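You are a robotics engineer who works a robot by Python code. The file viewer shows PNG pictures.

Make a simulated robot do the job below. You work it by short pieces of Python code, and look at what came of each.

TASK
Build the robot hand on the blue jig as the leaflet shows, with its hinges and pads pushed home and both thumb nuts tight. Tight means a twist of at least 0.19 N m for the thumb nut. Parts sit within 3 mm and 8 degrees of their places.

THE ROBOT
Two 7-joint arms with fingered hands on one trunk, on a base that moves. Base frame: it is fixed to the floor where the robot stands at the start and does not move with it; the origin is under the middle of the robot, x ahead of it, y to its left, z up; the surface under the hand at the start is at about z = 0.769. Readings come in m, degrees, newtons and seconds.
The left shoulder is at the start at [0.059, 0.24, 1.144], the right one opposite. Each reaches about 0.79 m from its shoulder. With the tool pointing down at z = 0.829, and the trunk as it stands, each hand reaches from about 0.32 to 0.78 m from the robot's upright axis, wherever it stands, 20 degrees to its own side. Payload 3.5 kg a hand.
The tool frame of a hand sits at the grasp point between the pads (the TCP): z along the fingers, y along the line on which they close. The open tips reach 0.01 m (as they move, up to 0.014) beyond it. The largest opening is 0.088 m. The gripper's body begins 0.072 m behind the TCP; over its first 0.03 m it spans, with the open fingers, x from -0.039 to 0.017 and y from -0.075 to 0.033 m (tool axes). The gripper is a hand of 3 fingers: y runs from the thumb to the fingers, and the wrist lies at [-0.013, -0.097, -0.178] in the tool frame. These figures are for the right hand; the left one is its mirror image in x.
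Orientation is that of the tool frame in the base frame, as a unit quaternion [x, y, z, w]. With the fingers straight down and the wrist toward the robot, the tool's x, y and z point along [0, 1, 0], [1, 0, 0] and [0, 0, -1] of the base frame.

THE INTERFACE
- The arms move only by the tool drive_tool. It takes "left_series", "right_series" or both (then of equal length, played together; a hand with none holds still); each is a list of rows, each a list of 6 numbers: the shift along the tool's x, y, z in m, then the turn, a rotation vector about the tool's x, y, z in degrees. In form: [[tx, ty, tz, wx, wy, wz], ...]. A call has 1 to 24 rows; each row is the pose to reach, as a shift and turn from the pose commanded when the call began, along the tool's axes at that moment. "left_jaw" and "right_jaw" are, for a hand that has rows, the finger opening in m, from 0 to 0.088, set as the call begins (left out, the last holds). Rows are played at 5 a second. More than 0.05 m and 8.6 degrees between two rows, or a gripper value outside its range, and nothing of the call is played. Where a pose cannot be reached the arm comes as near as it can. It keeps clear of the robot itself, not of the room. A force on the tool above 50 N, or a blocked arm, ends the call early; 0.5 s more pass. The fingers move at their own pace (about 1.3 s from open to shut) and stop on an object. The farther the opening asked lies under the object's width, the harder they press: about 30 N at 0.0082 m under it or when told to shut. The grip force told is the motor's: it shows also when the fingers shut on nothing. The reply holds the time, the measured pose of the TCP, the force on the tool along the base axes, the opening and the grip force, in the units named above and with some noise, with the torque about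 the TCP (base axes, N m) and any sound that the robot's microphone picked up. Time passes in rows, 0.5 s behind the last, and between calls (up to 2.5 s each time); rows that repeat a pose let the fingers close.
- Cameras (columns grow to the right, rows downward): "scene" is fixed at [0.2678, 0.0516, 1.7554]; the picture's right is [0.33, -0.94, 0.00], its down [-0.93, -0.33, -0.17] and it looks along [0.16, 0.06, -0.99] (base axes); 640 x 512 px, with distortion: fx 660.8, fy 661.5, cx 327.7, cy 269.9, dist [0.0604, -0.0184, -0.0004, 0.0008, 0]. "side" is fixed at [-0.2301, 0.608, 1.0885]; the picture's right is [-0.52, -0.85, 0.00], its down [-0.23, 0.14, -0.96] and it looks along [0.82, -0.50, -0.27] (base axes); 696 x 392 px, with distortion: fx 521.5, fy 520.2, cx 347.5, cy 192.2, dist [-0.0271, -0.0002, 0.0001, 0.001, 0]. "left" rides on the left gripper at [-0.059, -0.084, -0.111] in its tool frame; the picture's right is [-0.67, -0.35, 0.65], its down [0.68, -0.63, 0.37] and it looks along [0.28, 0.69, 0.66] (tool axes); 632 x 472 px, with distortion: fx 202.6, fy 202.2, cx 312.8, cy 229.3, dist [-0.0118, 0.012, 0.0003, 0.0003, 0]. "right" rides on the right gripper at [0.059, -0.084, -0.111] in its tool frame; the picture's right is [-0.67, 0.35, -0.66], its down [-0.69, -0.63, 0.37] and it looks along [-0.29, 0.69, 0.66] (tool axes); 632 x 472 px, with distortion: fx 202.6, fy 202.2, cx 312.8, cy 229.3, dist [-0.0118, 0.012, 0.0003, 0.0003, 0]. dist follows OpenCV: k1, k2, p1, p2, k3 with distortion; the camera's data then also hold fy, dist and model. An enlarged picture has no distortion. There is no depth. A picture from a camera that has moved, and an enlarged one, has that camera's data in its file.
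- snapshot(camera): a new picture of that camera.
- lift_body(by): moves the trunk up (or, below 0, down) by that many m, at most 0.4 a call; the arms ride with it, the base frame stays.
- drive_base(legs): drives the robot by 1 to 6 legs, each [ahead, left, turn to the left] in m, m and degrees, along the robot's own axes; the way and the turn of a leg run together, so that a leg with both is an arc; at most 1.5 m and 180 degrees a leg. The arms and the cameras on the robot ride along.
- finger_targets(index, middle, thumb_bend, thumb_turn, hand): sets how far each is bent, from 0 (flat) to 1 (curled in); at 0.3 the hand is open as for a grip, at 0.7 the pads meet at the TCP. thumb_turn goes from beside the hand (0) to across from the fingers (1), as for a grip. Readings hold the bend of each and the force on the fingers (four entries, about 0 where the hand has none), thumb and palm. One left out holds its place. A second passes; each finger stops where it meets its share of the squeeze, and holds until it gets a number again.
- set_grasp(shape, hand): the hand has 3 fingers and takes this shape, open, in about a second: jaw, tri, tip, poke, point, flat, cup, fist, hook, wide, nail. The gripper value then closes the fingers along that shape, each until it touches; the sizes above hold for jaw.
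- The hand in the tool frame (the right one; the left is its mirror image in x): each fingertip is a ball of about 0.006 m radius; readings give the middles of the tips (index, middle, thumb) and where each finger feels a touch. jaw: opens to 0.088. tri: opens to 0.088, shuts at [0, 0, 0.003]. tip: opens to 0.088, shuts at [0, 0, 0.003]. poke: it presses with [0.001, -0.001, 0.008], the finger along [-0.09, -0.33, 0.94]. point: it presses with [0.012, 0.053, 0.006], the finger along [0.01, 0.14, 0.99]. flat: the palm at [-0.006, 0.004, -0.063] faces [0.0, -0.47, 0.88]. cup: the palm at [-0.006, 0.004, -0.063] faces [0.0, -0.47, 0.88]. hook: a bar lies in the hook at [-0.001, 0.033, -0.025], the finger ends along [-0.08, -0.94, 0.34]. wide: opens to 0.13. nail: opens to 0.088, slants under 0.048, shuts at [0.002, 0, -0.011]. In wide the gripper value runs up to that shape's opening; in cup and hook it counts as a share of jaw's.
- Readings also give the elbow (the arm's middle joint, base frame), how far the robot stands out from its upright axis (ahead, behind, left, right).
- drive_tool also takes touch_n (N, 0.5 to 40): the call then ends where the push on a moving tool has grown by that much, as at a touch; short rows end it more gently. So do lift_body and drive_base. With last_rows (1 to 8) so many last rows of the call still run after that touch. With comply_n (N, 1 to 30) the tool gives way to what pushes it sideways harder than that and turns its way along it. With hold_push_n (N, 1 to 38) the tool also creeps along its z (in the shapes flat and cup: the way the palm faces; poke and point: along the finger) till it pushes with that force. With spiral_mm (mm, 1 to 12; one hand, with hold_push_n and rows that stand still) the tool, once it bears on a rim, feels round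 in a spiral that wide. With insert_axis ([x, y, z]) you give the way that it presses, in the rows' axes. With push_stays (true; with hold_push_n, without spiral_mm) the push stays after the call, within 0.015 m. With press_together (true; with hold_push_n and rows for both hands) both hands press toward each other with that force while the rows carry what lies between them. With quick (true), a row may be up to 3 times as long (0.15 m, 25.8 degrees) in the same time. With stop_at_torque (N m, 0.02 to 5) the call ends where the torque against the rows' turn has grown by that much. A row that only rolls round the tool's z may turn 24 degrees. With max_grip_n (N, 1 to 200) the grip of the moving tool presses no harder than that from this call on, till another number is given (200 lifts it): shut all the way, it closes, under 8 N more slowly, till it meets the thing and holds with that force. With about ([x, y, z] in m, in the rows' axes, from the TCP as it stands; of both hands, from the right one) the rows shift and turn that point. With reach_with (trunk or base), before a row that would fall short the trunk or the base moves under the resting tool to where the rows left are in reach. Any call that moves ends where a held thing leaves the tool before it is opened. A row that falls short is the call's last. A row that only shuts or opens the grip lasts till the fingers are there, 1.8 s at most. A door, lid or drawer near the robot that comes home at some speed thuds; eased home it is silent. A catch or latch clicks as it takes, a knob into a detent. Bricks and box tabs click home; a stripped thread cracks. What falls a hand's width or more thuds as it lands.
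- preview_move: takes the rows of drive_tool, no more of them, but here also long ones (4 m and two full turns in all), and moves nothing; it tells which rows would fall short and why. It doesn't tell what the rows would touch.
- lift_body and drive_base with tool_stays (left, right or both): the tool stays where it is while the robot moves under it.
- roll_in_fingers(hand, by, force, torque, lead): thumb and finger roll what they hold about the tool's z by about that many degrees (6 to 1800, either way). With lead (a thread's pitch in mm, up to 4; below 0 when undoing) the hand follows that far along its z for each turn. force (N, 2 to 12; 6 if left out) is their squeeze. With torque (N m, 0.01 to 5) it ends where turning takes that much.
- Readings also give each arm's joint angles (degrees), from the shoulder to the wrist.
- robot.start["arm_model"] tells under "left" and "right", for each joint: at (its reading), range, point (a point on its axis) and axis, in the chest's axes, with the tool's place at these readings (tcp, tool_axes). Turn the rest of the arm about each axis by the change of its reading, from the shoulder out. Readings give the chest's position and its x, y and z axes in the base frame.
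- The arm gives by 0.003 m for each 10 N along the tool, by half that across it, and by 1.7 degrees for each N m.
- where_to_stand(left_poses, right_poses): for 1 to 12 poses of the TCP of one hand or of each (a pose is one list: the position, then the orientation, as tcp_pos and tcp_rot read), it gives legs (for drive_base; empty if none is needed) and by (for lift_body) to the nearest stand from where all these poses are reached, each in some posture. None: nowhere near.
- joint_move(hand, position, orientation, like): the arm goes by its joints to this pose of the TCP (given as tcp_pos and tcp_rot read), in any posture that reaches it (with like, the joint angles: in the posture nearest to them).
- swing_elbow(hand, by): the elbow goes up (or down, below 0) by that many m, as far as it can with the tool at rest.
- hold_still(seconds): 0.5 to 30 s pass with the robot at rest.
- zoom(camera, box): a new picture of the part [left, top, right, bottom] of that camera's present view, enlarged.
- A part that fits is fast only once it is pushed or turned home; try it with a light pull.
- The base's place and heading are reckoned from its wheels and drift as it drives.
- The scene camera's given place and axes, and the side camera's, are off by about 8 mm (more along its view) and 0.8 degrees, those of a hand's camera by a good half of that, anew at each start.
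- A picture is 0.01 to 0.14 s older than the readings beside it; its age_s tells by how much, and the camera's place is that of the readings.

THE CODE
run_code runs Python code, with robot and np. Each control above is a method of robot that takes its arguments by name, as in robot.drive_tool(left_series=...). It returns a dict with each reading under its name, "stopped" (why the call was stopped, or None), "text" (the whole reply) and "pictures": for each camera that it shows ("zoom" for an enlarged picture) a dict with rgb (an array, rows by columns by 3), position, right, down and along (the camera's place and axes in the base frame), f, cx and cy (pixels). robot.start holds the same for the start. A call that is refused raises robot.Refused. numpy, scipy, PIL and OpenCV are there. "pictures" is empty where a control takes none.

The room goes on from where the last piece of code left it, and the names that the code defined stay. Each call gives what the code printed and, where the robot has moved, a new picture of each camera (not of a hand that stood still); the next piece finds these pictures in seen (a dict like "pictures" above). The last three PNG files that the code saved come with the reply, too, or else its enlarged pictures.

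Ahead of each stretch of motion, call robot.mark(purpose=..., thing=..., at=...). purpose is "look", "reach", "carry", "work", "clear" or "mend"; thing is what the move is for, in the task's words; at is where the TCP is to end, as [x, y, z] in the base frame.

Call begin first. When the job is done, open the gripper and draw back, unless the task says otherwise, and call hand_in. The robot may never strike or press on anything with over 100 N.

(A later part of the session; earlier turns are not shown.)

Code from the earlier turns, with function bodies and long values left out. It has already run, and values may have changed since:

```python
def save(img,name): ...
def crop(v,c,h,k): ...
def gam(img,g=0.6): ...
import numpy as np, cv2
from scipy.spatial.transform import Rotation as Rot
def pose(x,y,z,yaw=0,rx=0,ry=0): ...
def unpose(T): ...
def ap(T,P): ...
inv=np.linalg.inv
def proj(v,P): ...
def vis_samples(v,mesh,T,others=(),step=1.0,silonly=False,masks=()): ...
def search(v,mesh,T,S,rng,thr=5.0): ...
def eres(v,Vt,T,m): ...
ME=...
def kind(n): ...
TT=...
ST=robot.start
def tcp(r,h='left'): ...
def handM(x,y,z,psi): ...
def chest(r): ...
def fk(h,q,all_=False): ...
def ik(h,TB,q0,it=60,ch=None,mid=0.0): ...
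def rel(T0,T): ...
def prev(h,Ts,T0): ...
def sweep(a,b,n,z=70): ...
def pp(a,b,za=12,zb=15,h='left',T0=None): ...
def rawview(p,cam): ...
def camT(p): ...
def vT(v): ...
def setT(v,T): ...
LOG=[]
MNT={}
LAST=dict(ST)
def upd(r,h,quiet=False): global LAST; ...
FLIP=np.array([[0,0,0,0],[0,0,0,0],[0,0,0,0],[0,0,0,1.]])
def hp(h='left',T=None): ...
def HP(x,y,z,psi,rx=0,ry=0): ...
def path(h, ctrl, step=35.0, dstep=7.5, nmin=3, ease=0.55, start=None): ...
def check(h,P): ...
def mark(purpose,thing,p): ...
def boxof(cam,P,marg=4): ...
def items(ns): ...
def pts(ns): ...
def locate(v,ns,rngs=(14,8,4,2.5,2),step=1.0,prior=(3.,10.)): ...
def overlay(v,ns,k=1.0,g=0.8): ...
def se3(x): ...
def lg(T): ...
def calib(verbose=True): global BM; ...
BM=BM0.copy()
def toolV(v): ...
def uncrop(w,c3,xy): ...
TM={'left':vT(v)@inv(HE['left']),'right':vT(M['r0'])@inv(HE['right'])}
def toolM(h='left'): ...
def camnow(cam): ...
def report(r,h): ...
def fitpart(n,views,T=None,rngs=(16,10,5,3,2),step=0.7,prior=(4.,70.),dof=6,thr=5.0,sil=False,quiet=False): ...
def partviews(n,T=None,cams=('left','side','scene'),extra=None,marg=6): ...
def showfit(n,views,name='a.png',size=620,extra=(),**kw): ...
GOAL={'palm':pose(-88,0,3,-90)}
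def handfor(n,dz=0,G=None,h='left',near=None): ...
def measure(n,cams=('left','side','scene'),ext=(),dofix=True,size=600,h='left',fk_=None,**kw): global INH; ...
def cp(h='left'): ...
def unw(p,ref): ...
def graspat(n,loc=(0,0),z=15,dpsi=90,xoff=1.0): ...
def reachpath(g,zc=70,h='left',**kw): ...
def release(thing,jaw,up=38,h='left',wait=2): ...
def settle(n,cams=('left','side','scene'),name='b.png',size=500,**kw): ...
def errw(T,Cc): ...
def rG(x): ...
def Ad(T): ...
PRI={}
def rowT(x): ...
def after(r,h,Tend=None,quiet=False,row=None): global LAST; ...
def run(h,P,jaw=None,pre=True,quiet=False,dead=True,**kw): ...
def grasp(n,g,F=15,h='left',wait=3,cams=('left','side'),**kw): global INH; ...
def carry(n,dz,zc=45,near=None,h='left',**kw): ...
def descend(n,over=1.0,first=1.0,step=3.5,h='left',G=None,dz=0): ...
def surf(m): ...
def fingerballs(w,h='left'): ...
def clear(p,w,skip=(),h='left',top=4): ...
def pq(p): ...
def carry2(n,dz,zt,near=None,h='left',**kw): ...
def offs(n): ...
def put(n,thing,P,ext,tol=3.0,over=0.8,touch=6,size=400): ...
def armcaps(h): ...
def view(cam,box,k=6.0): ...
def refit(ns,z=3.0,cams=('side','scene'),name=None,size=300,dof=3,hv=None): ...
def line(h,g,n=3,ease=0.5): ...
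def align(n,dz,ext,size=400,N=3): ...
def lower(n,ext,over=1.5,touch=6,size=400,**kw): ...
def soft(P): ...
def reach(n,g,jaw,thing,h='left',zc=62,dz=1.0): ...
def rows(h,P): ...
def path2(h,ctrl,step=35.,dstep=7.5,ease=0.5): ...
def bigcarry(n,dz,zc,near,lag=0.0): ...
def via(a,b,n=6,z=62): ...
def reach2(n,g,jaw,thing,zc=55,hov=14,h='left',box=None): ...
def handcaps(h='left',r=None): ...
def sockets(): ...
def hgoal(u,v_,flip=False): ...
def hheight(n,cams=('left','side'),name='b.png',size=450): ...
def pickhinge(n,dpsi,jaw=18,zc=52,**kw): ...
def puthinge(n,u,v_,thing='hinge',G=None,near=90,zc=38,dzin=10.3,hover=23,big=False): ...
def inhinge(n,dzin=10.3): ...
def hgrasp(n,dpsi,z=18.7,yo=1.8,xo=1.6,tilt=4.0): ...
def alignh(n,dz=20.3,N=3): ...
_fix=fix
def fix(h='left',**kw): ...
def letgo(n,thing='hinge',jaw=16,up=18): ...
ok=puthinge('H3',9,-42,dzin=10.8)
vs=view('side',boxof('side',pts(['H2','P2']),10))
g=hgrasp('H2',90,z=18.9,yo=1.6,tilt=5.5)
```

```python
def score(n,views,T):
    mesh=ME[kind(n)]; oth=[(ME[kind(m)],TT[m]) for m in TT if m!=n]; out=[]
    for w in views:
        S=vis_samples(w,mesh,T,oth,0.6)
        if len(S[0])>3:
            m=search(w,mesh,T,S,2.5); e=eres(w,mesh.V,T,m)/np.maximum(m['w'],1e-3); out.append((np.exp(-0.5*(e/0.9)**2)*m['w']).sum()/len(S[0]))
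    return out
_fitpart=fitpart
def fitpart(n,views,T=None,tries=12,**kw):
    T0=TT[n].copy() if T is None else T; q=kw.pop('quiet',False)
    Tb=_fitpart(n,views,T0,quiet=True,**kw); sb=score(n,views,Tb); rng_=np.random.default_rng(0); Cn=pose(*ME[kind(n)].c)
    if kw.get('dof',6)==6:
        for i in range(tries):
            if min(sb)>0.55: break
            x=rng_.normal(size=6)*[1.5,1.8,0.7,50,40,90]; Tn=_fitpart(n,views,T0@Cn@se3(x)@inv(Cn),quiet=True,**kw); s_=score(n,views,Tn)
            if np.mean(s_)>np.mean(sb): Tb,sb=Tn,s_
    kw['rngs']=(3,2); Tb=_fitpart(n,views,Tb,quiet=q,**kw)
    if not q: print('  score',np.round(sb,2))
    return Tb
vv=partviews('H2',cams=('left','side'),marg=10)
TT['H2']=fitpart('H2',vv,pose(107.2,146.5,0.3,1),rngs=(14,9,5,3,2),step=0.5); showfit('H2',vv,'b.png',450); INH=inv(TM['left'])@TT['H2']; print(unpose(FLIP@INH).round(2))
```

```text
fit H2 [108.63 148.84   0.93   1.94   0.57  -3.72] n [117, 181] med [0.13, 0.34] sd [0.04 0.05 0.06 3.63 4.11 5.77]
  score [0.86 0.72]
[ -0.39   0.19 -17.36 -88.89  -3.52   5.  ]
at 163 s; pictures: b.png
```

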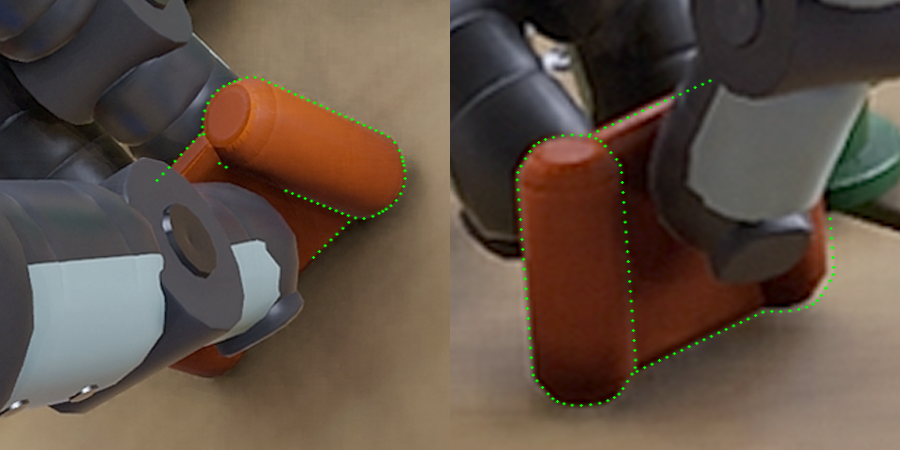

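```python
ok=puthinge('H2',-49,-42,dzin=10.8,zc=34); print(ok)
```

```text
sockets palm [-60.23 -41.82] W2 [-37.9  -41.67] dist 22.33 yaw 0.38
t 166.1 stopped: None | hand [-47.83 -42.89  43.28  89.27   5.04   3.46] read [-48.5 -44.9  43.2  89.5   5.2   3.4] w 0.0024 grip 7.3 F [-0.2, 0.0, -0.1] Tq [0.04, 0.02, -0.03]
  tips [[-0.0053, 0.006, 0.0032], [0.0085, 0.0069, 0.0028], [-0.0011, -0.0054, 0.0026]] ff [4.2, 2.8, 0.1, 0.0, 6.4, 0.0] q [28.3, 79.9, -73.9, 139.9, 24.8, -91.9, 132.4] elbow [0.1269, 0.5233, 1.1172]
  TEXT: ["left joints allow a turn about the tool's z of: [90.0, -90.0]", 'left_touch: [[-0.0066, 0.0033, 0.0032], [0.0103, 0.0036, 0.0032], [0.0001, -0.0005, 0.0017]]']
locate 3159 med 0.34 shift [-0.46  0.14 -0.38] rot [-0.02 -0.25 -0.17]
  hand [-48.67 -42.62  43.29  89.48   5.25   3.51]  err [-0.84  0.27  0.    0.21  0.2   0.05] chain err [-0.84  0.27  0.    0.22  0.03  0.2 ]
fit H2 [-49.15 -41.25  26.49   2.52   1.11  -1.37] n [121, 172] med [0.16, 0.19] sd [0.03 0.03 0.04 3.44 3.34 4.26]
  score [0.78 0.75]
  in hand [ -0.17  -0.56 -16.85 -86.86  -4.91   4.09]
  offset [-0.08  0.49 23.49  2.14  1.11 -1.37]
t 167.7 stopped: None | hand [-48.23 -42.82  30.6   87.24   4.32   4.71] read [-47.8 -45.1  29.6  87.    4.3   4.5] w 0.0022 grip 7.1 F [0.5, 0.4, 0.8] Tq [0.0, -0.02, 0.04]
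  tips [[-0.0053, 0.006, 0.0032], [0.0085, 0.0069, 0.0028], [-0.0002, -0.0062, 0.0019]] ff [5.5, 3.3, 0.0, 0.0, 6.7, 0.0] q [28.4, 78.7, -75.0, 137.7, 23.5, -89.5, 129.1] elbow [0.1267, 0.5221, 1.1074]
  TEXT: ["left joints allow a turn about the tool's z of: [90.0, -100.0]", 'left_touch: [[-0.0068, 0.0033, 0.0038], [0.0101, 0.0029, 0.0029], [-0.0002, -0.0009, 0.002]]']
locate 2912 med 0.4 shift [-0.15 -0.91  0.26] rot [0.26 0.1  0.04]
  hand [-47.79 -43.33  30.86  87.01   4.41   4.58]  err [ 0.44 -0.52  0.25 -0.24  0.09 -0.13] chain err [ 0.08 -0.38  0.28  0.16 -0.1  -0.15]
fit H2 [-48.99 -42.25  13.68   1.71   0.12   0.31] n [68, 94] med [0.17, 0.14] sd [ 0.1   0.08  0.07 11.12  7.12  9.78]
  score [0.71 0.8 ]
  in hand [ -0.24  -0.19 -17.24 -85.3   -4.49   4.06]
  offset [ 0.08 -0.51 10.68  1.33  0.12  0.31]
True
at 168 s; pictures: scene, left, side, a.png
```

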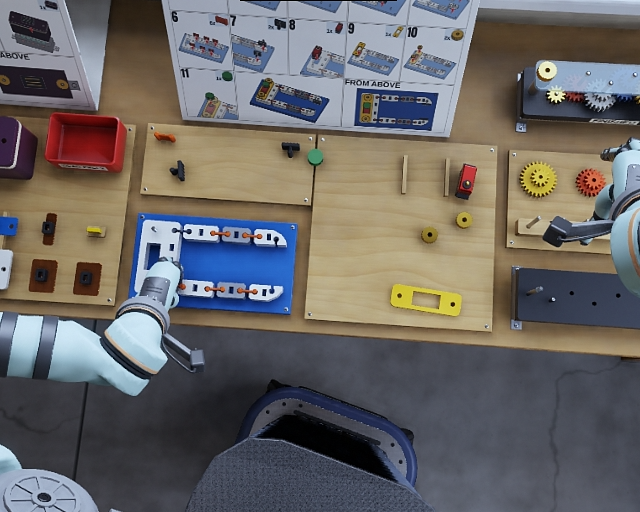

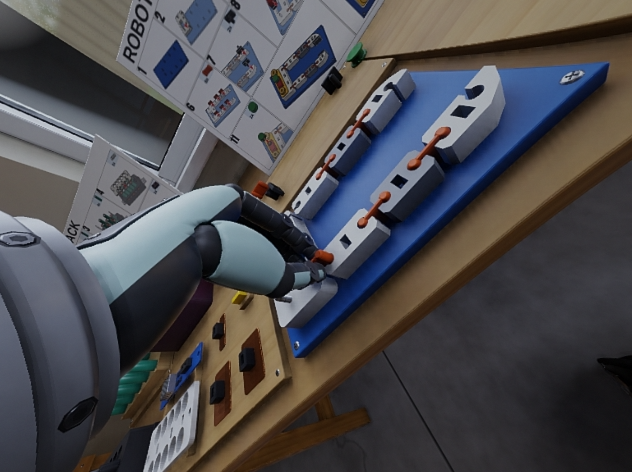

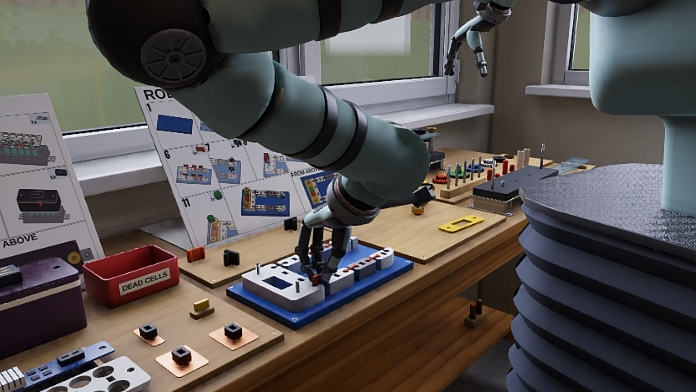

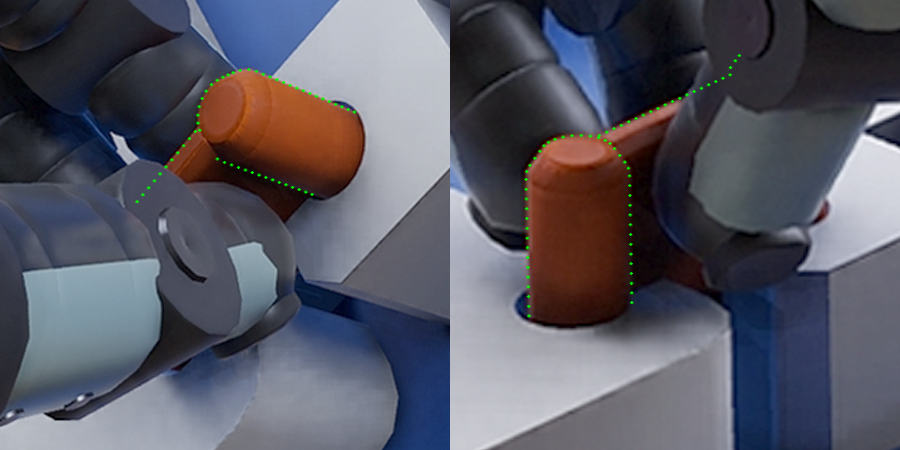

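```python
ROFF=np.array([0.05,0.0,-0.03])
def fix(h='left',**kw):
    row=LOG[-1][5] if len(LOG[-1])>5 else None
    if 'K' not in kw and PRI[h][3] and row is not None and np.linalg.norm(row[:3])>0.07: kw['K']=0.5
    p=robot.snapshot(camera=h)['pictures'][h]; Ra=(inv(BM)@camT(p)@inv(MNT[h]))[:3,:3]; Rb=(inv(BM)@tcp(LAST,h))[:3,:3]
    TM[h]=TM[h].copy(); TM[h][:3,:3]=Rot.from_matrix([Ra,Rb]).mean().as_matrix()
    kw.setdefault('prior',(3.,1.5))
    return _fix(h,**kw)
dz=letgo('H2')
r=pickhinge('H1',90,jaw=16,zc=54,tilt=5)
```

```text
t 169.9 stopped: None | hand [-47.92 -43.18  48.78  87.08   4.39   4.62] read [-46.6 -45.   49.1  87.1   4.3   4.5] w 0.0166 grip 0.1 F [0.4, -0.8, -0.1] Tq [-0.01, -0.03, 0.01]
  tips [[-0.005, 0.0142, 0.0029], [0.0095, 0.0135, 0.0033], [0.0011, -0.015, 0.0024]] ff [0.0, 0.0, 0.0, 0.1, 0.1, 0.1] q [29.2, 80.7, -73.4, 140.9, 26.8, -91.1, 128.9] elbow [0.1294, 0.5268, 1.1203]
  TEXT: ["left joints allow a turn about the tool's z of: [70.0, -90.0]"]
locate 3203 med 0.42 shift [ 1.3  -0.32 -0.81] rot [ 0.   -0.14  0.05]
  hand [-46.85 -43.37  48.24  87.02   4.43   4.61]  err [ 1.08 -0.2  -0.54 -0.05  0.04 -0.01] chain err [ 1.04 -0.4  -0.33  0.16 -0.07 -0.13]
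fit H2 [-49.54 -41.46   2.87   0.41   2.29   0.24] n [40, 83] med [0.19, 0.35] sd [ 0.14  0.12  0.11 11.57  7.39  7.82]
  score [0.59 0.79]
  offset [-0.47  0.29 -0.13  0.03  2.29  0.24]
t 172.8 stopped: None | hand [-90.3  191.63  33.    85.42   4.98  -0.4 ] read [-91.8 189.1  33.   85.2   4.8  -0.3] w 0.0166 grip 0.0 F [0.4, 0.2, 0.2] Tq [0.03, -0.02, -0.01]
  tips [[-0.005, 0.0142, 0.0029], [0.0095, 0.0135, 0.0033], [0.0011, -0.015, 0.0024]] ff [0.0, 0.1, 0.0, 0.0, 0.0, 0.1] q [48.8, 74.7, -74.0, 91.9, 39.3, -40.5, 89.4] elbow [0.1974, 0.5004, 1.1325]
  TEXT: ["left joints allow a turn about the tool's z of: [30.0, -90.0]"]
locate 297 med 0.17 shift [ 0.16  0.23 -1.26] rot [-0.19 -0.26 -0.18]
  hand [-90.84 191.73  31.97  85.56   4.95  -0.2 ]  err [-0.54  0.09 -1.03  0.14 -0.03  0.2 ] chain err [-0.54  0.09 -1.03 -0.03  0.19  0.15]
t 173.9 stopped: None | hand [-90.3  191.63  19.    85.42   4.98  -0.4 ] read [-91.4 190.9  19.3  85.2   4.8  -0.3] w 0.0166 grip 0.1 F [0.2, 0.9, -1.1] Tq [-0.01, -0.01, 0.02]
  tips [[-0.005, 0.0142, 0.0029], [0.0095, 0.0135, 0.0033], [0.0011, -0.015, 0.0024]] ff [0.0, 0.1, 0.1, 0.1, 0.1, 0.1] q [47.5, 72.9, -73.7, 89.8, 37.3, -39.6, 89.8] elbow [0.2011, 0.4968, 1.1212]
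  TEXT: ["left joints allow a turn about the tool's z of: [100.0, -90.0]"]
locate 246 med 0.19 shift [-0.24  0.22 -0.18] rot [ 0.01 -0.03 -0.  ]
  hand [-90.57 191.9   18.88  85.23   4.88  -0.25]  err [-0.27  0.26 -0.12 -0.19 -0.1   0.15] chain err [-0.44  0.33 -0.52 -0.11  0.25 -0.13]
  clearance [(4.0, 'H1'), (21.2, 'P1')]
t 175.1 stopped: None | hand [-90.3  191.63  18.7   85.42   4.98  -0.4 ] read [-90.6 188.8  18.   85.2   5.1  -0.5] w 0.0032 grip 7.6 F [1.1, 0.5, -0.6] Tq [0.0, 0.01, 0.03]
  tips [[-0.0051, 0.006, 0.0037], [0.0099, 0.0064, 0.0026], [0.0006, -0.0071, 0.002]] ff [2.1, 1.4, 0.0, 0.0, 3.6, 0.1] q [47.1, 73.1, -73.3, 90.0, 36.6, -39.2, 90.3] elbow [0.1987, 0.5003, 1.1227]
  TEXT: ["left joints allow a turn about the tool's z of: [100.0, -90.0]", 'left_mean force: [0.05, -0.18, 0.2]', 'left_touch: [[-0.0075, 0.0017, 0.0023], [0.0108, 0.0028, 0.0028], [-0.0001, -0.0022, 0.0031]]']
locate 178 med 0.22 shift [-1.06 -0.01  0.28] rot [-0.01  0.24 -0.12]
  hand [-90.93 191.37  18.51  85.23   4.97  -0.81]  err [-0.64 -0.26 -0.19 -0.2  -0.02 -0.41] chain err [-0.97 -0.05 -0.62 -0.08 -0.22 -0.27]
fit H1 [-91.69 190.68   0.13  -2.99   0.66  -0.35] n [131, 165] med [0.17, 0.22] sd [0.03 0.05 0.05 3.6  3.36 6.1 ]
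  score [0.75 0.74]
  in hand [ -2.37   0.82 -18.24 -88.2    0.1    4.33]
at 175 s; pictures: scene, left, side, c.png, b.png
```

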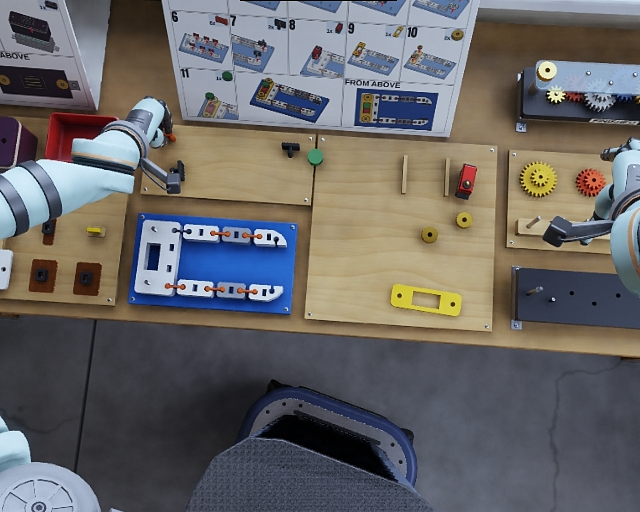

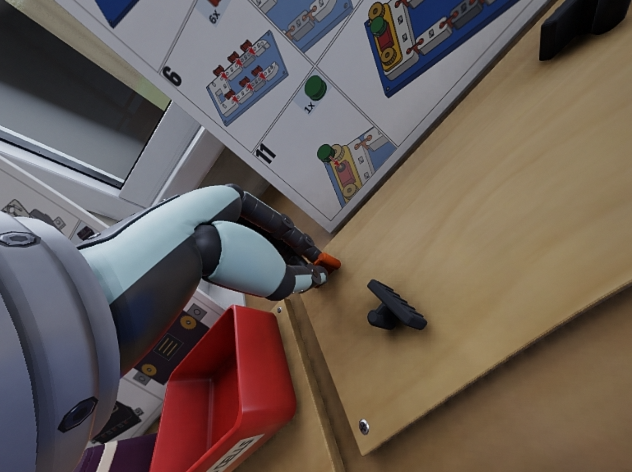

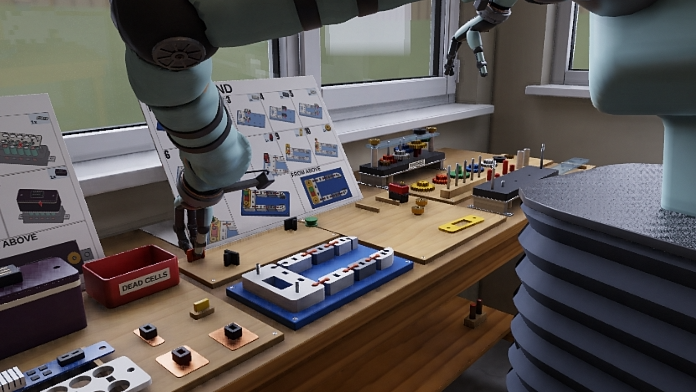

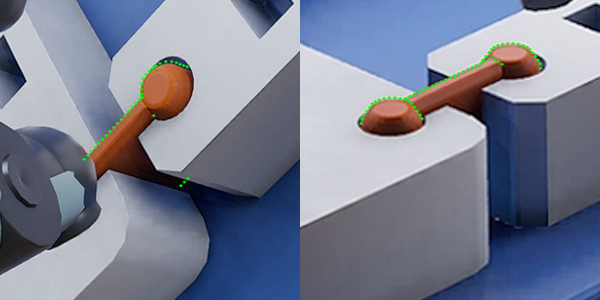

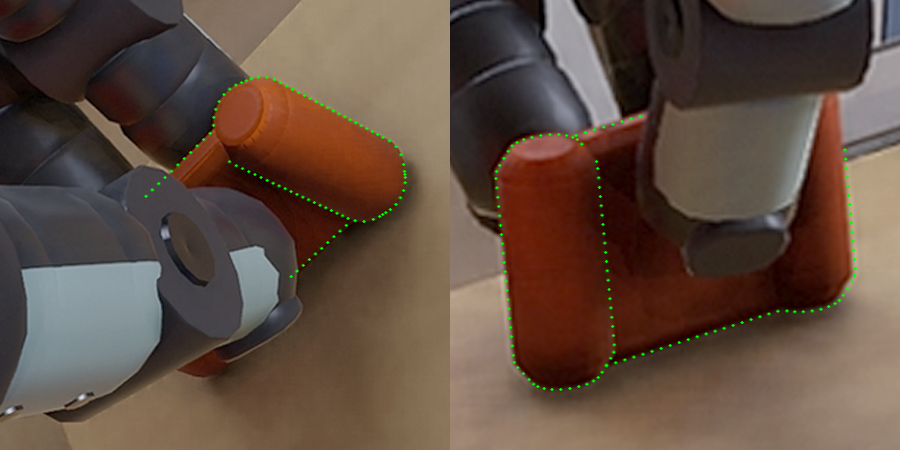

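```python
refit(['W1','palm','G2','T2','T1','G1','W2'],cams=('side','scene'))
ok=puthinge('H1',-49,42,dzin=10.8,zc=36); print(ok)
```

```text
fit W1 [-19.79  41.83   3.    -0.01   0.     0.  ] n [447, 637] med [0.12, 0.12] sd [0.02 0.01 0.78]
  score [0.9  0.96]
fit palm [-88.01   0.14   3.   -90.67   0.     0.  ] n [1284, 1519] med [0.17, 0.16] sd [0.01 0.01 0.31]
  score [0.87 0.92]
fit G2 [33.16 41.87  3.   -0.67  0.    0.  ] n [405, 551] med [0.15, 0.17] sd [0.02 0.02 1.14]
  score [0.85 0.92]
fit T2 [82.14 41.94  3.    1.41  0.    0.  ] n [527, 602] med [0.24, 0.12] sd [0.02 0.01 1.08]
  score [0.89 0.91]
fit T1 [ 82.23 -42.18   3.    -0.22   0.     0.  ] n [457, 612] med [0.2, 0.17] sd [0.02 0.02 1.14]
  score [0.84 0.86]
fit G1 [ 33.23 -41.89   3.     0.01   0.     0.  ] n [401, 581] med [0.17, 0.2] sd [0.02 0.02 1.15]
  score [0.85 0.88]
fit W2 [-20.1  -42.26   3.   179.84   0.     0.  ] n [451, 597] med [0.14, 0.13] sd [0.02 0.01 0.77]
  score [0.9  0.91]
sockets palm [-59.52  41.81] W1 [-37.79  41.84] dist 21.74 yaw 0.06
t 177.2 stopped: None | hand [-47.84  42.78  44.37  88.26   4.33  -0.23] read [-50.8  41.2  46.1  88.3   4.3  -0.4] w 0.0038 grip 7.6 F [-0.1, 0.3, 0.1] Tq [-0.04, 0.01, -0.04]
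  tips [[-0.0054, 0.0058, 0.002], [0.0093, 0.0068, 0.0036], [-0.0014, -0.0065, 0.0021]] ff [3.8, 2.5, 0.1, 0.0, 6.0, 0.1] q [36.8, 81.6, -71.0, 126.8, 29.2, -70.4, 120.2] elbow [0.1489, 0.5246, 1.1351]
  TEXT: ["left joints allow a turn about the tool's z of: [310.0, -50.0]", 'left_touch: [[-0.0071, 0.003, 0.0024], [0.0095, 0.0033, 0.0031], [-0.0016, -0.0016, 0.003]]']
locate 3361 med 0.3 shift [-0.98  0.52  1.15] rot [ 0.05 -0.07 -0.02]
  hand [-48.85  43.44  45.66  88.31   4.54  -0.39]  err [-1.01  0.66  1.29  0.05  0.21 -0.16] chain err [-1.01  0.66  1.29  0.21 -0.17  0.05]
fit H1 [-48.28  44.28  28.07   0.06  -0.02  -2.42] n [126, 183] med [0.19, 0.29] sd [0.03 0.04 0.05 3.66 3.51 4.82]
  score [0.81 0.76]
  in hand [ -0.55  -0.47 -17.61 -88.16  -2.16   4.5 ]
  offset [ 0.38  2.45 25.07 -0.   -0.02 -2.42]
t 178.8 stopped: None | hand [-48.48  40.98  31.41  88.22   4.56   2.02] read [-48.6  38.1  31.7  88.2   4.4   2.1] w 0.0038 grip 7.8 F [1.2, 0.1, 1.3] Tq [0.03, -0.03, -0.03]
  tips [[-0.0054, 0.0058, 0.002], [0.0093, 0.0068, 0.0036], [-0.0014, -0.0065, 0.0021]] ff [4.1, 3.1, 0.0, 0.1, 5.9, 0.0] q [36.2, 78.7, -71.7, 125.3, 28.9, -74.1, 120.1] elbow [0.1537, 0.5163, 1.1218]
  TEXT: ["left joints allow a turn about the tool's z of: [320.0, -50.0]", 'left_touch: [[-0.007, 0.0026, 0.0028], [0.0099, 0.003, 0.0028], [-0.0007, -0.0017, 0.0016]]']
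locate 3075 med 0.33 shift [ 0.44 -0.61 -0.11] rot [ 0.03 -0.   -0.04]
  hand [-47.98  40.43  31.31  88.17   4.55   2.03]  err [ 0.5  -0.55 -0.1  -0.04 -0.02  0.01] chain err [ 0.1  -0.28  0.43  0.07 -0.05 -0.02]
fit H1 [-48.35  41.41  13.71  -0.43   0.25   0.28] n [72, 89] med [0.16, 0.28] sd [ 0.1   0.08  0.07 11.9   7.7  10.67]
  score [0.75 0.79]
  in hand [ -0.41  -0.27 -17.62 -88.61  -1.89   4.24]
  offset [ 0.3  -0.42 10.71 -0.49  0.25  0.28]
True
at 179 s; pictures: scene, left, side, a.png
```

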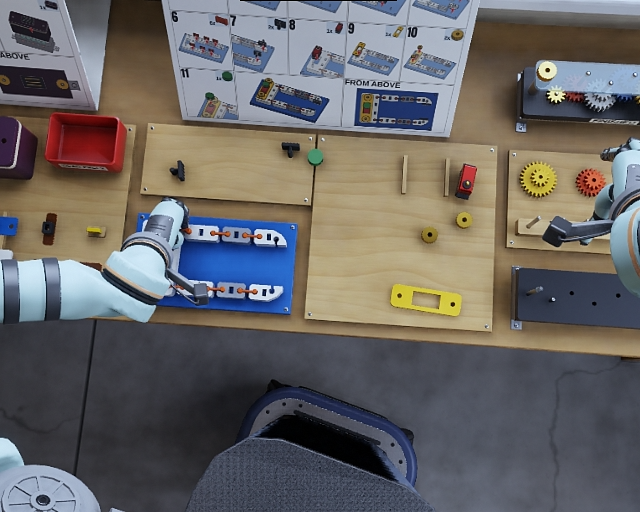

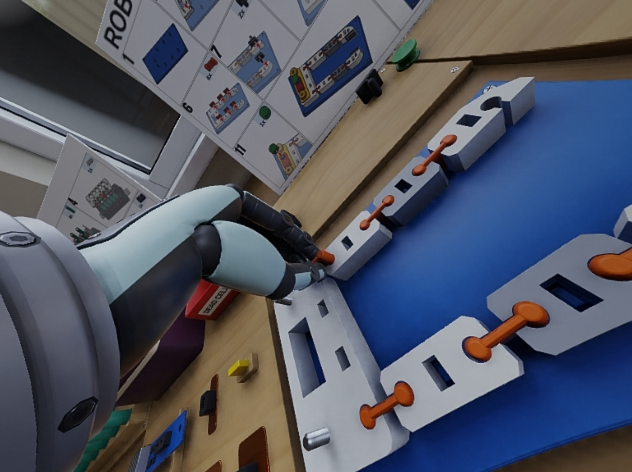

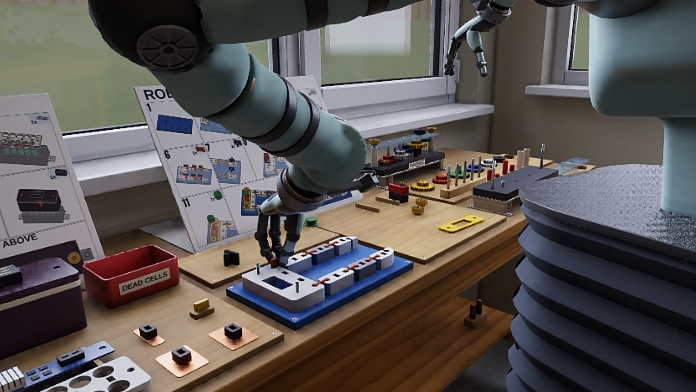

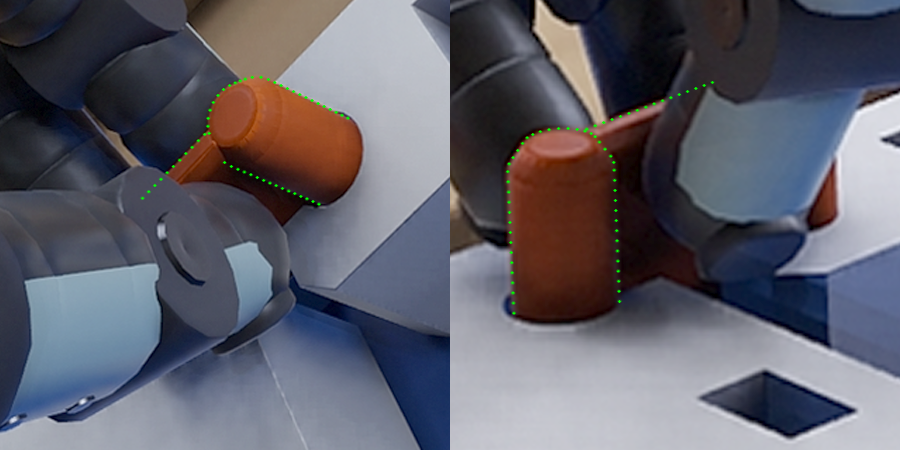

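```python
dz=letgo('H1',up=19)
mark('work','hinges',(-49,42,31))
r=robot.set_grasp(shape='poke',hand='left'); after(r,'left',TM['left'].copy(),row=[0]*6)
print(r['left_bend'])
vs=view('side',boxof('side',[[-49,0,0],[-49,84,0],[-49,0,130],[-49,84,130]],12)); vh=view('left',[170,150,400,350],4)
img=gam(vs['rgb'],0.6); im2=gam(vh['rgb'],0.6)
for t in ap(toolM(),np.array(LAST['left_fingertips'])*1000):
    for w,im in ((vs,img),(vh,im2)):
        z=ap(inv(vT(w)),t)[2]; cv2.circle(im,tuple(proj(w,t)[0].astype(int)),int(6*w['f']/z),(255,0,255),1)
save(img,'a.png'); save(im2,'b.png')
```

```text
t 181.0 stopped: None | hand [-48.13  40.6   50.34  88.19   4.55   2.03] read [-48.5  38.5  49.6  88.3   4.4   2.1] w 0.017 grip 0.1 F [-0.6, -0.1, 0.8] Tq [0.0, -0.01, 0.01]
  tips [[-0.0053, 0.0139, 0.0042], [0.0088, 0.0142, 0.0034], [-0.0014, -0.014, 0.0023]] ff [0.0, 0.0, 0.1, 0.0, 0.1, 0.0] q [37.2, 81.0, -70.4, 128.1, 32.0, -75.2, 119.6] elbow [0.1543, 0.5208, 1.1341]
  TEXT: ["left joints allow a turn about the tool's z of: [60.0, -50.0]"]
locate 3272 med 0.29 shift [ 0.22 -0.63 -1.68] rot [0.05 0.   0.01]
  hand [-47.83  40.06  48.69  88.24   4.54   2.01]  err [ 0.31 -0.54 -1.65  0.06 -0.01 -0.01] chain err [ 0.25 -0.62 -1.23  0.06 -0.07  0.05]
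fit H1 [-48.82  41.58   3.     0.    -0.3    0.02] n [50, 84] med [0.12, 0.22] sd [0.09 0.08 0.06 8.03 6.94 7.98]
  score [0.8  0.87]
  offset [-0.17 -0.25  0.   -0.06 -0.3   0.02]
t 182.6 stopped: None | hand [-47.83  40.06  48.69  88.24   4.54   2.01] read [-48.2  38.5  49.3  88.2   4.4   2.1] w 0.0001 grip 0.0 F [0.0, 0.0, 1.0] Tq [0.01, 0.0, 0.0]
  tips [[-0.0024, 0.0054, 0.004], [0.0086, -0.0026, -0.0376], [-0.0102, 0.0024, -0.0324]] ff [0.0, 0.0, 0.1, 0.0, 0.1, 0.0] q [37.2, 81.0, -70.5, 128.1, 32.0, -75.2, 119.5] elbow [0.1543, 0.5208, 1.1341]
[0.68, 0.91, 1.0, 0.93]
at 183 s; pictures: scene, left, side, c.png, a.png, b.png
```

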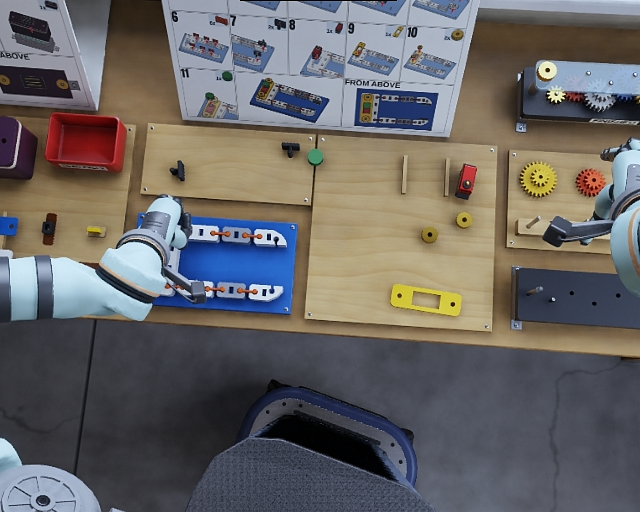

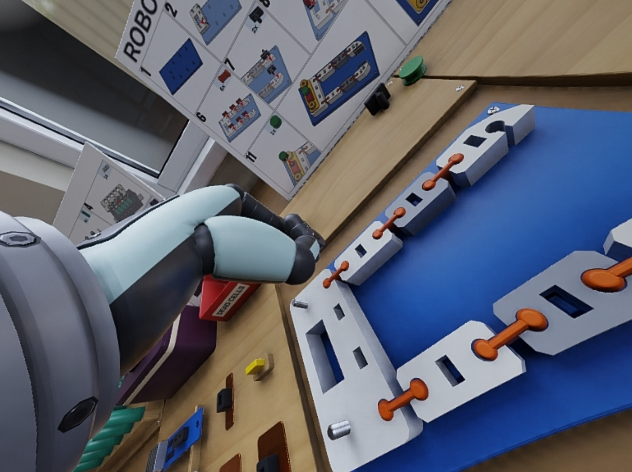

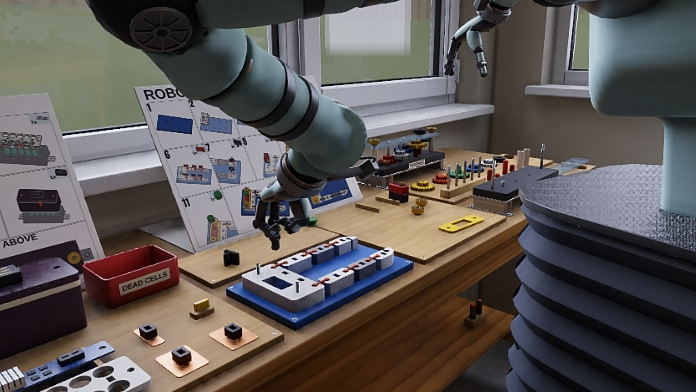

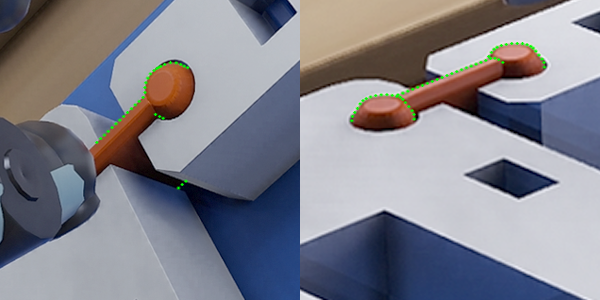

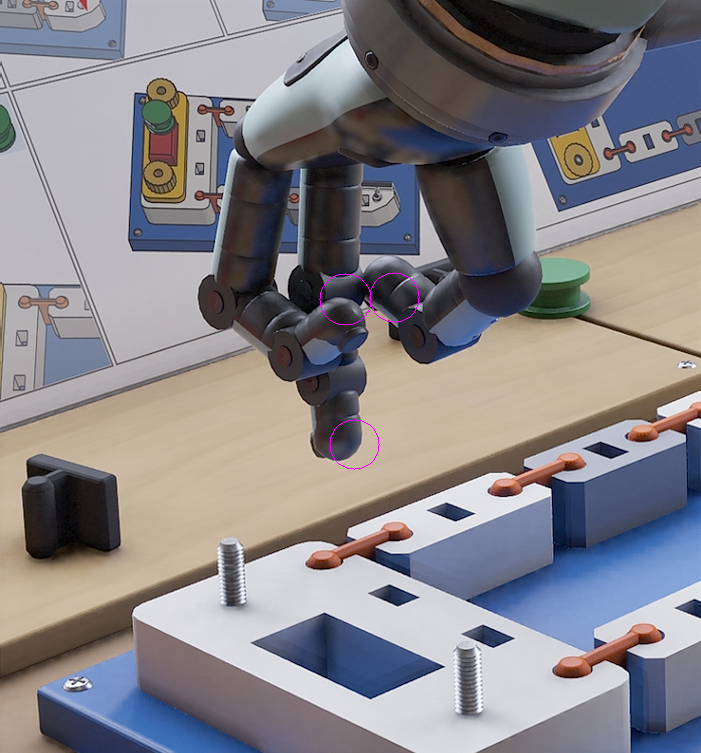

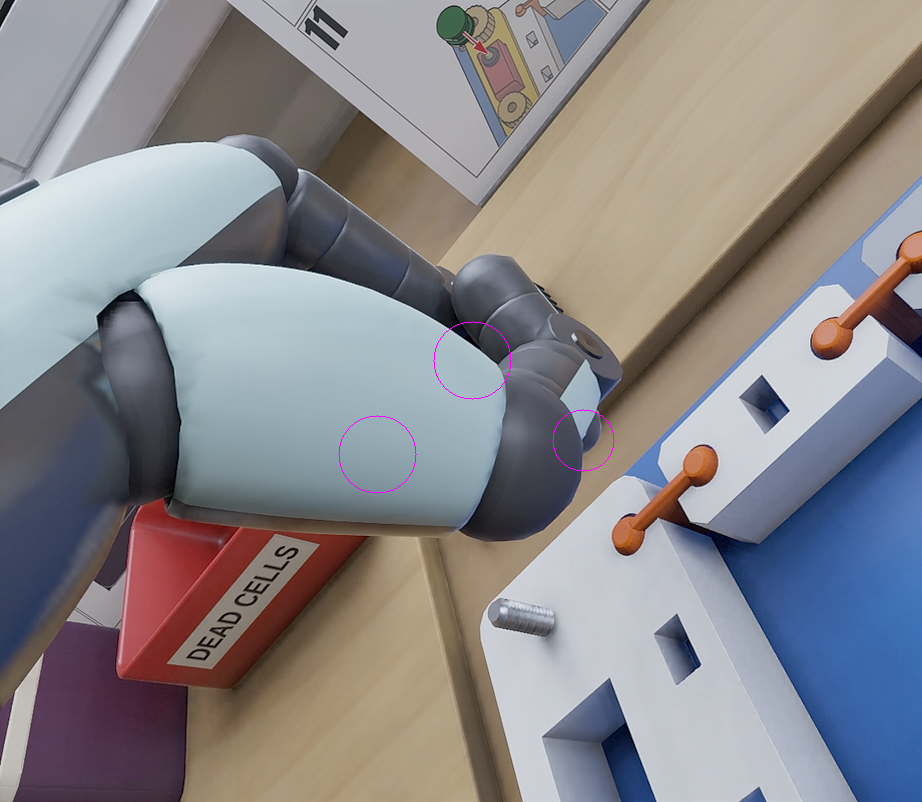

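```python
vs=view('side',boxof('side',[[-49,0,0],[-49,84,0],[-49,0,100],[-49,84,100]],12))
img=gam(vs['rgb'],0.6)
t=ap(toolM(),[-1.5,1.0,2.4]); z=ap(inv(vT(vs)),t)[2]; cv2.circle(img,tuple(proj(vs,t)[0].astype(int)),int(6*vs['f']/z),(255,0,255),1)
save(img,'a.png')
```

```text
at 183 s; pictures: a.png
```

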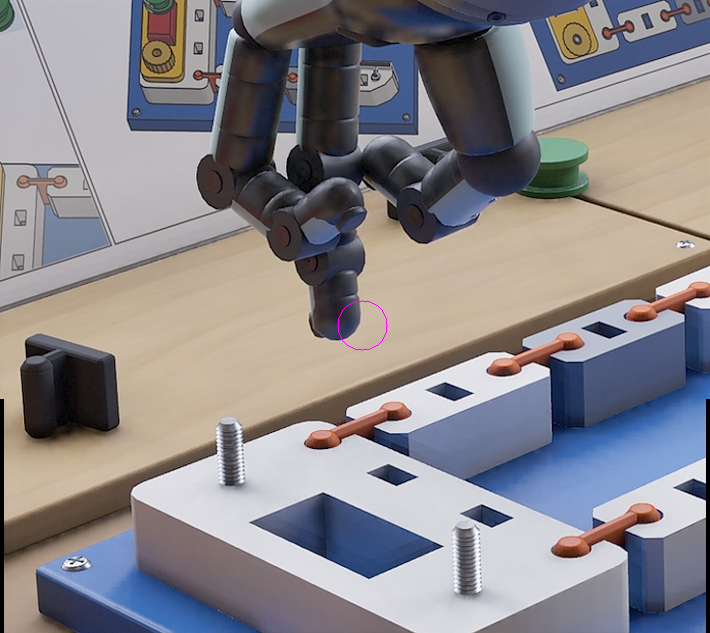

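```python
FD=np.array([0.09,-0.33,0.94]); FD/=np.linalg.norm(FD); BALL=np.array([-1.5,1.0,2.4])
def pokepose(pt,psi=88,hov=0):
    T=HP(0,0,0,psi); d=T[:3,:3]@FD; ax=np.cross(d,[0,0,-1]); rv=ax/np.linalg.norm(ax)*np.arcsin(np.linalg.norm(ax)); T[:3,:3]=Rot.from_rotvec(rv).as_matrix()@T[:3,:3]
    T[:3,3]=np.array(pt)+[0,0,6+hov]-T[:3,:3]@BALL; return hp(T=T)
def htop(n): return ap(TT[n],[0,0,20.0])
g=pokepose(htop('H1'),hov=5); print(g)
r=run('left',line('left',g,5))
_hcaps=handcaps
def pokecaps(h='left',r=None):
    T=toolM(h); out=[([-1.5,1,2.4],[-4,10,-25],8),([-4,10,-25],[-8,25,-70],11),([9,0,-35],[9,20,-30],12),([-10,0,-35],[0,-25,-35],15),([0,-25,-35],[0,-25,-78],18),([0,-25,-78],[0,-40,-110],28)]
    return [(ap(T,a),ap(T,b),rr) for a,b,rr in out]
handcaps=pokecaps
v=fix()
def showtip(name='a.png'):
    t=ap(toolM(),np.array(LAST['left_fingertips'][0])*1000); ims=[]
    for cam in ('side','left'):
        w=view(cam,boxof(cam,[t],25)); c=proj(w,t)[0]; z=ap(inv(vT(w)),t)[2]; h=24*w['f']/z; k=250/h; img=cv2.resize(gam(crop(w,c,h,k),0.6),(500,500))
        cv2.circle(img,(250,250),int(6*w['f']/z*k),(255,0,255),1); ims.append(img)
    save(np.hstack(ims),name); print('tip',t.round(2))
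showtip(); print(htop('H1'))
```

```text
[-50.5705  40.0302  35.7939  88.      19.0958  -5.9313]
t 184.1 stopped: None | hand [-50.57  40.03  35.79  88.    19.1   -5.93] read [-51.5  38.4  37.   87.8  18.8  -6.1] w 0.0001 grip 0.0 F [0.1, -0.4, 0.4] Tq [0.01, 0.01, -0.03]
  tips [[-0.0016, -0.0001, 0.0019], [0.0081, -0.0027, -0.0388], [-0.0048, -0.0032, -0.0338]] ff [0.0, 0.1, 0.0, 0.0, 0.0, 0.0] q [25.7, 79.3, -70.4, 125.8, -0.4, -71.1, 136.9] elbow [0.1204, 0.5266, 1.111]
  TEXT: ["left joints allow a turn about the tool's z of: [60.0, -120.0]"]
locate 2962 med 0.27 shift [0.28 0.57 1.44] rot [-0.02 -0.09  0.05]
  hand [-50.49  40.61  37.37  87.81  18.89  -6.02]  err [ 0.08  0.58  1.58 -0.19 -0.21 -0.09] chain err [ 0.3   0.02  0.48 -0.13 -0.09 -0.16]
tip [-48.71  41.04  35.7 ]
[-48.8173  41.6827  23.0034]
at 184 s; pictures: scene, left, side, a.png
```

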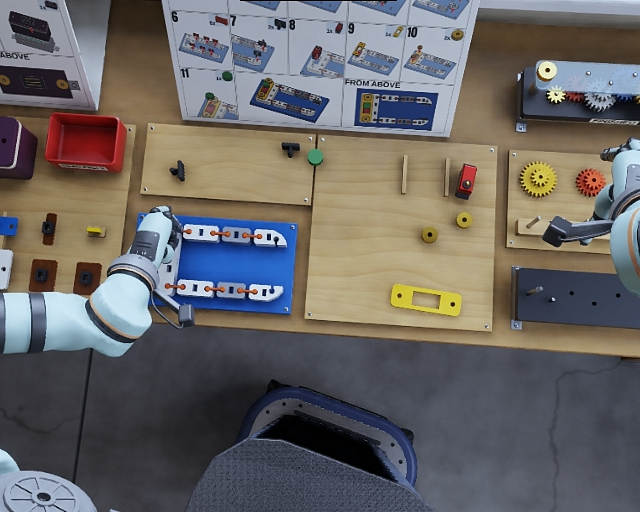

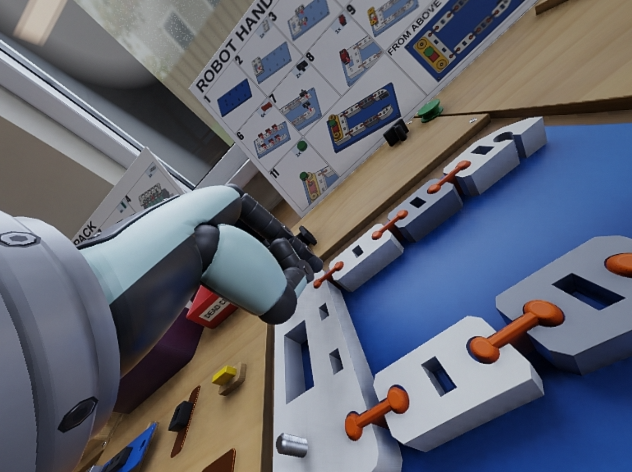

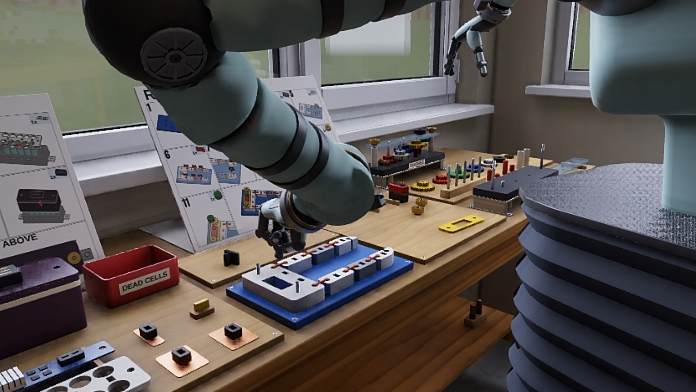

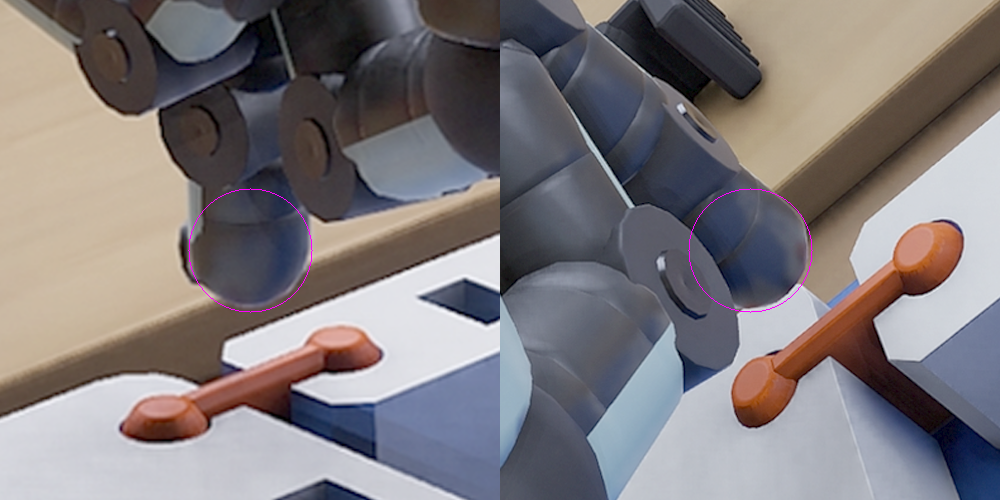

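```python
BALL=np.array([-1.6,0.3,2.0])
c=cp(); r=run('left',[c]*3,dead=False,hold_push_n=15)
print(r['text'].split('\n')[-6:])
v=fix(); showtip()
```

```text
t 185.1 stopped: None | hand [-49.82  40.42  27.47  87.81  19.14  -5.98] read [-50.8  38.2  27.1  87.8  19.1  -6.1] w 0.0001 grip 0.1 F [-1.0, 1.5, 12.9] Tq [-0.04, -0.03, -0.01]
  tips [[-0.0017, 0.0004, 0.0032], [0.0081, -0.0027, -0.0388], [-0.0048, -0.0032, -0.0338]] ff [12.8, 0.1, 0.0, 0.1, 0.0, 0.0] q [24.9, 77.7, -70.5, 123.7, -2.2, -70.4, 137.2] elbow [0.1213, 0.5197, 1.1043]
  TEXT: ["left joints allow a turn about the tool's z of: [60.0, -120.0]", 'left_mean force: [0.14, 0.48, 4.56]', 'left_touch: [[-0.0022, -0.0002, 0.0059], -, -]']
["left joints allow a turn about the tool's z of: [60.0, -120.0]", 'trunk travel left (down, up): [-0.26, 0.195]', 'robot x, y, heading: [-0.003, 0.0039, 0.0]', 'stands out: [0.621, 0.23, 0.589, 0.48]', 'chest position: [0.0002, -0.0013, 1.1852]', 'chest axes: [[0.9949, 0.0001, -0.1012], [0.0, 1.0, 0.0006], [0.1012, -0.0006, 0.9949]]']
locate 2786 med 0.29 shift [-0.31 -0.18 -0.37] rot [ 0.   -0.11  0.06]
  hand [-50.35  40.29  27.31  87.79  19.17  -5.97]  err [-0.53 -0.13 -0.16 -0.01  0.03  0.  ] chain err [-0.53 -0.13 -0.16  0.03  0.01 -0.01]
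tip [-48.32  41.62  24.59]
at 185 s; pictures: scene, left, side, a.png
```

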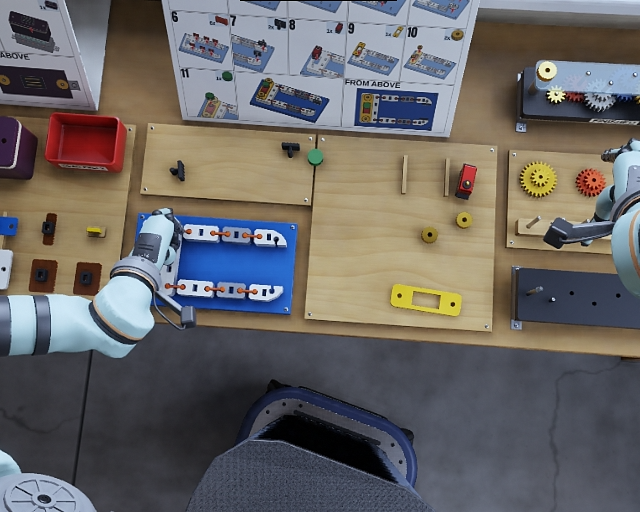

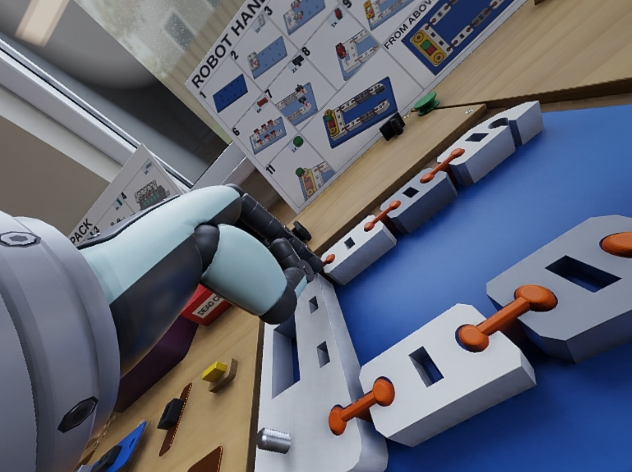

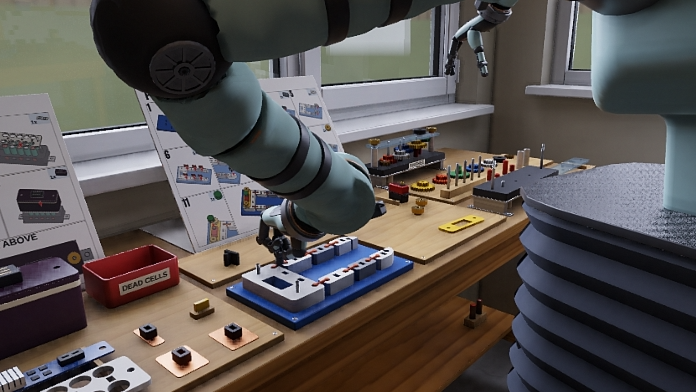

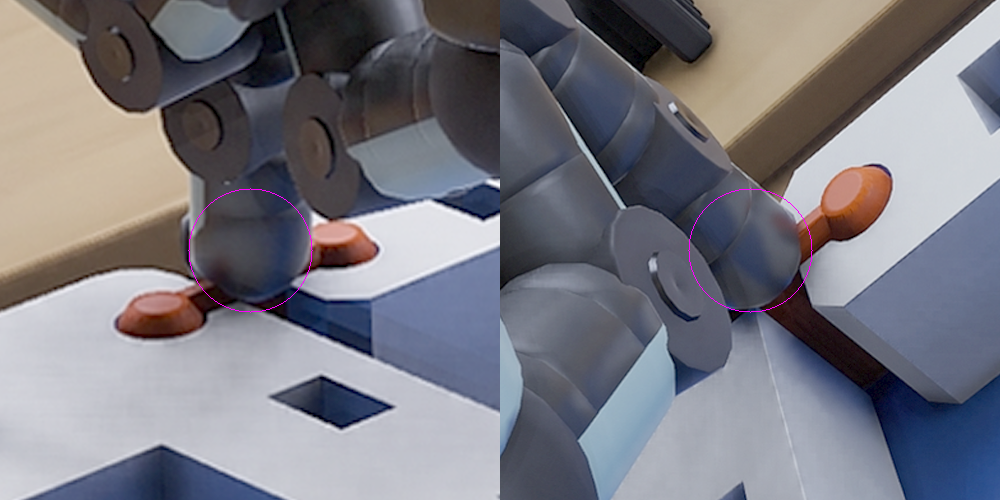

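```python
c=cp(); r=run('left',[c]*5,dead=False,hold_push_n=22)
v=fix(); showtip()
print([ (k,x) for k,x in r.items() if k not in ST])
```

```text
t 186.6 stopped: None | hand [-49.98  40.49  27.21  87.72  19.62  -5.81] read [-50.4  38.4  27.   87.7  19.5  -5.9] w 0.0001 grip 0.0 F [-1.1, 1.0, 23.7] Tq [0.0, -0.11, 0.03]
  tips [[-0.0021, 0.0009, 0.0033], [0.0081, -0.0027, -0.0388], [-0.0048, -0.0032, -0.0338]] ff [24.4, 0.0, 0.0, 0.1, 0.0, 0.0] q [24.7, 77.5, -70.3, 123.4, -2.7, -70.4, 137.3] elbow [0.1237, 0.5188, 1.1034]
  TEXT: ["left joints allow a turn about the tool's z of: [60.0, -120.0]", 'left_mean force: [-1.82, 0.79, 20.84]', 'left_touch: [[-0.0011, 0.0003, 0.0067], -, -]']
locate 2812 med 0.33 shift [ 0.15 -0.52 -0.03] rot [-0.06  0.01  0.01]
  hand [-49.91  39.88  27.1   87.75  19.52  -5.99]  err [ 0.07 -0.61 -0.11  0.03 -0.09 -0.18] chain err [ 0.07 -0.61 -0.11 -0.1  -0.18 -0.  ]
tip [-47.47  41.72  24.5 ]
[('left_mean force', [-1.82, 0.79, 20.84]), ('left_touch', [[-0.0011, 0.0003, 0.0067], None, None]), ('right_mean force', [-0.08, 0.02, 0.01]), ("left joints allow a turn about the tool's z of", [60.0, -120.0])]
at 187 s; pictures: scene, side, a.png
```

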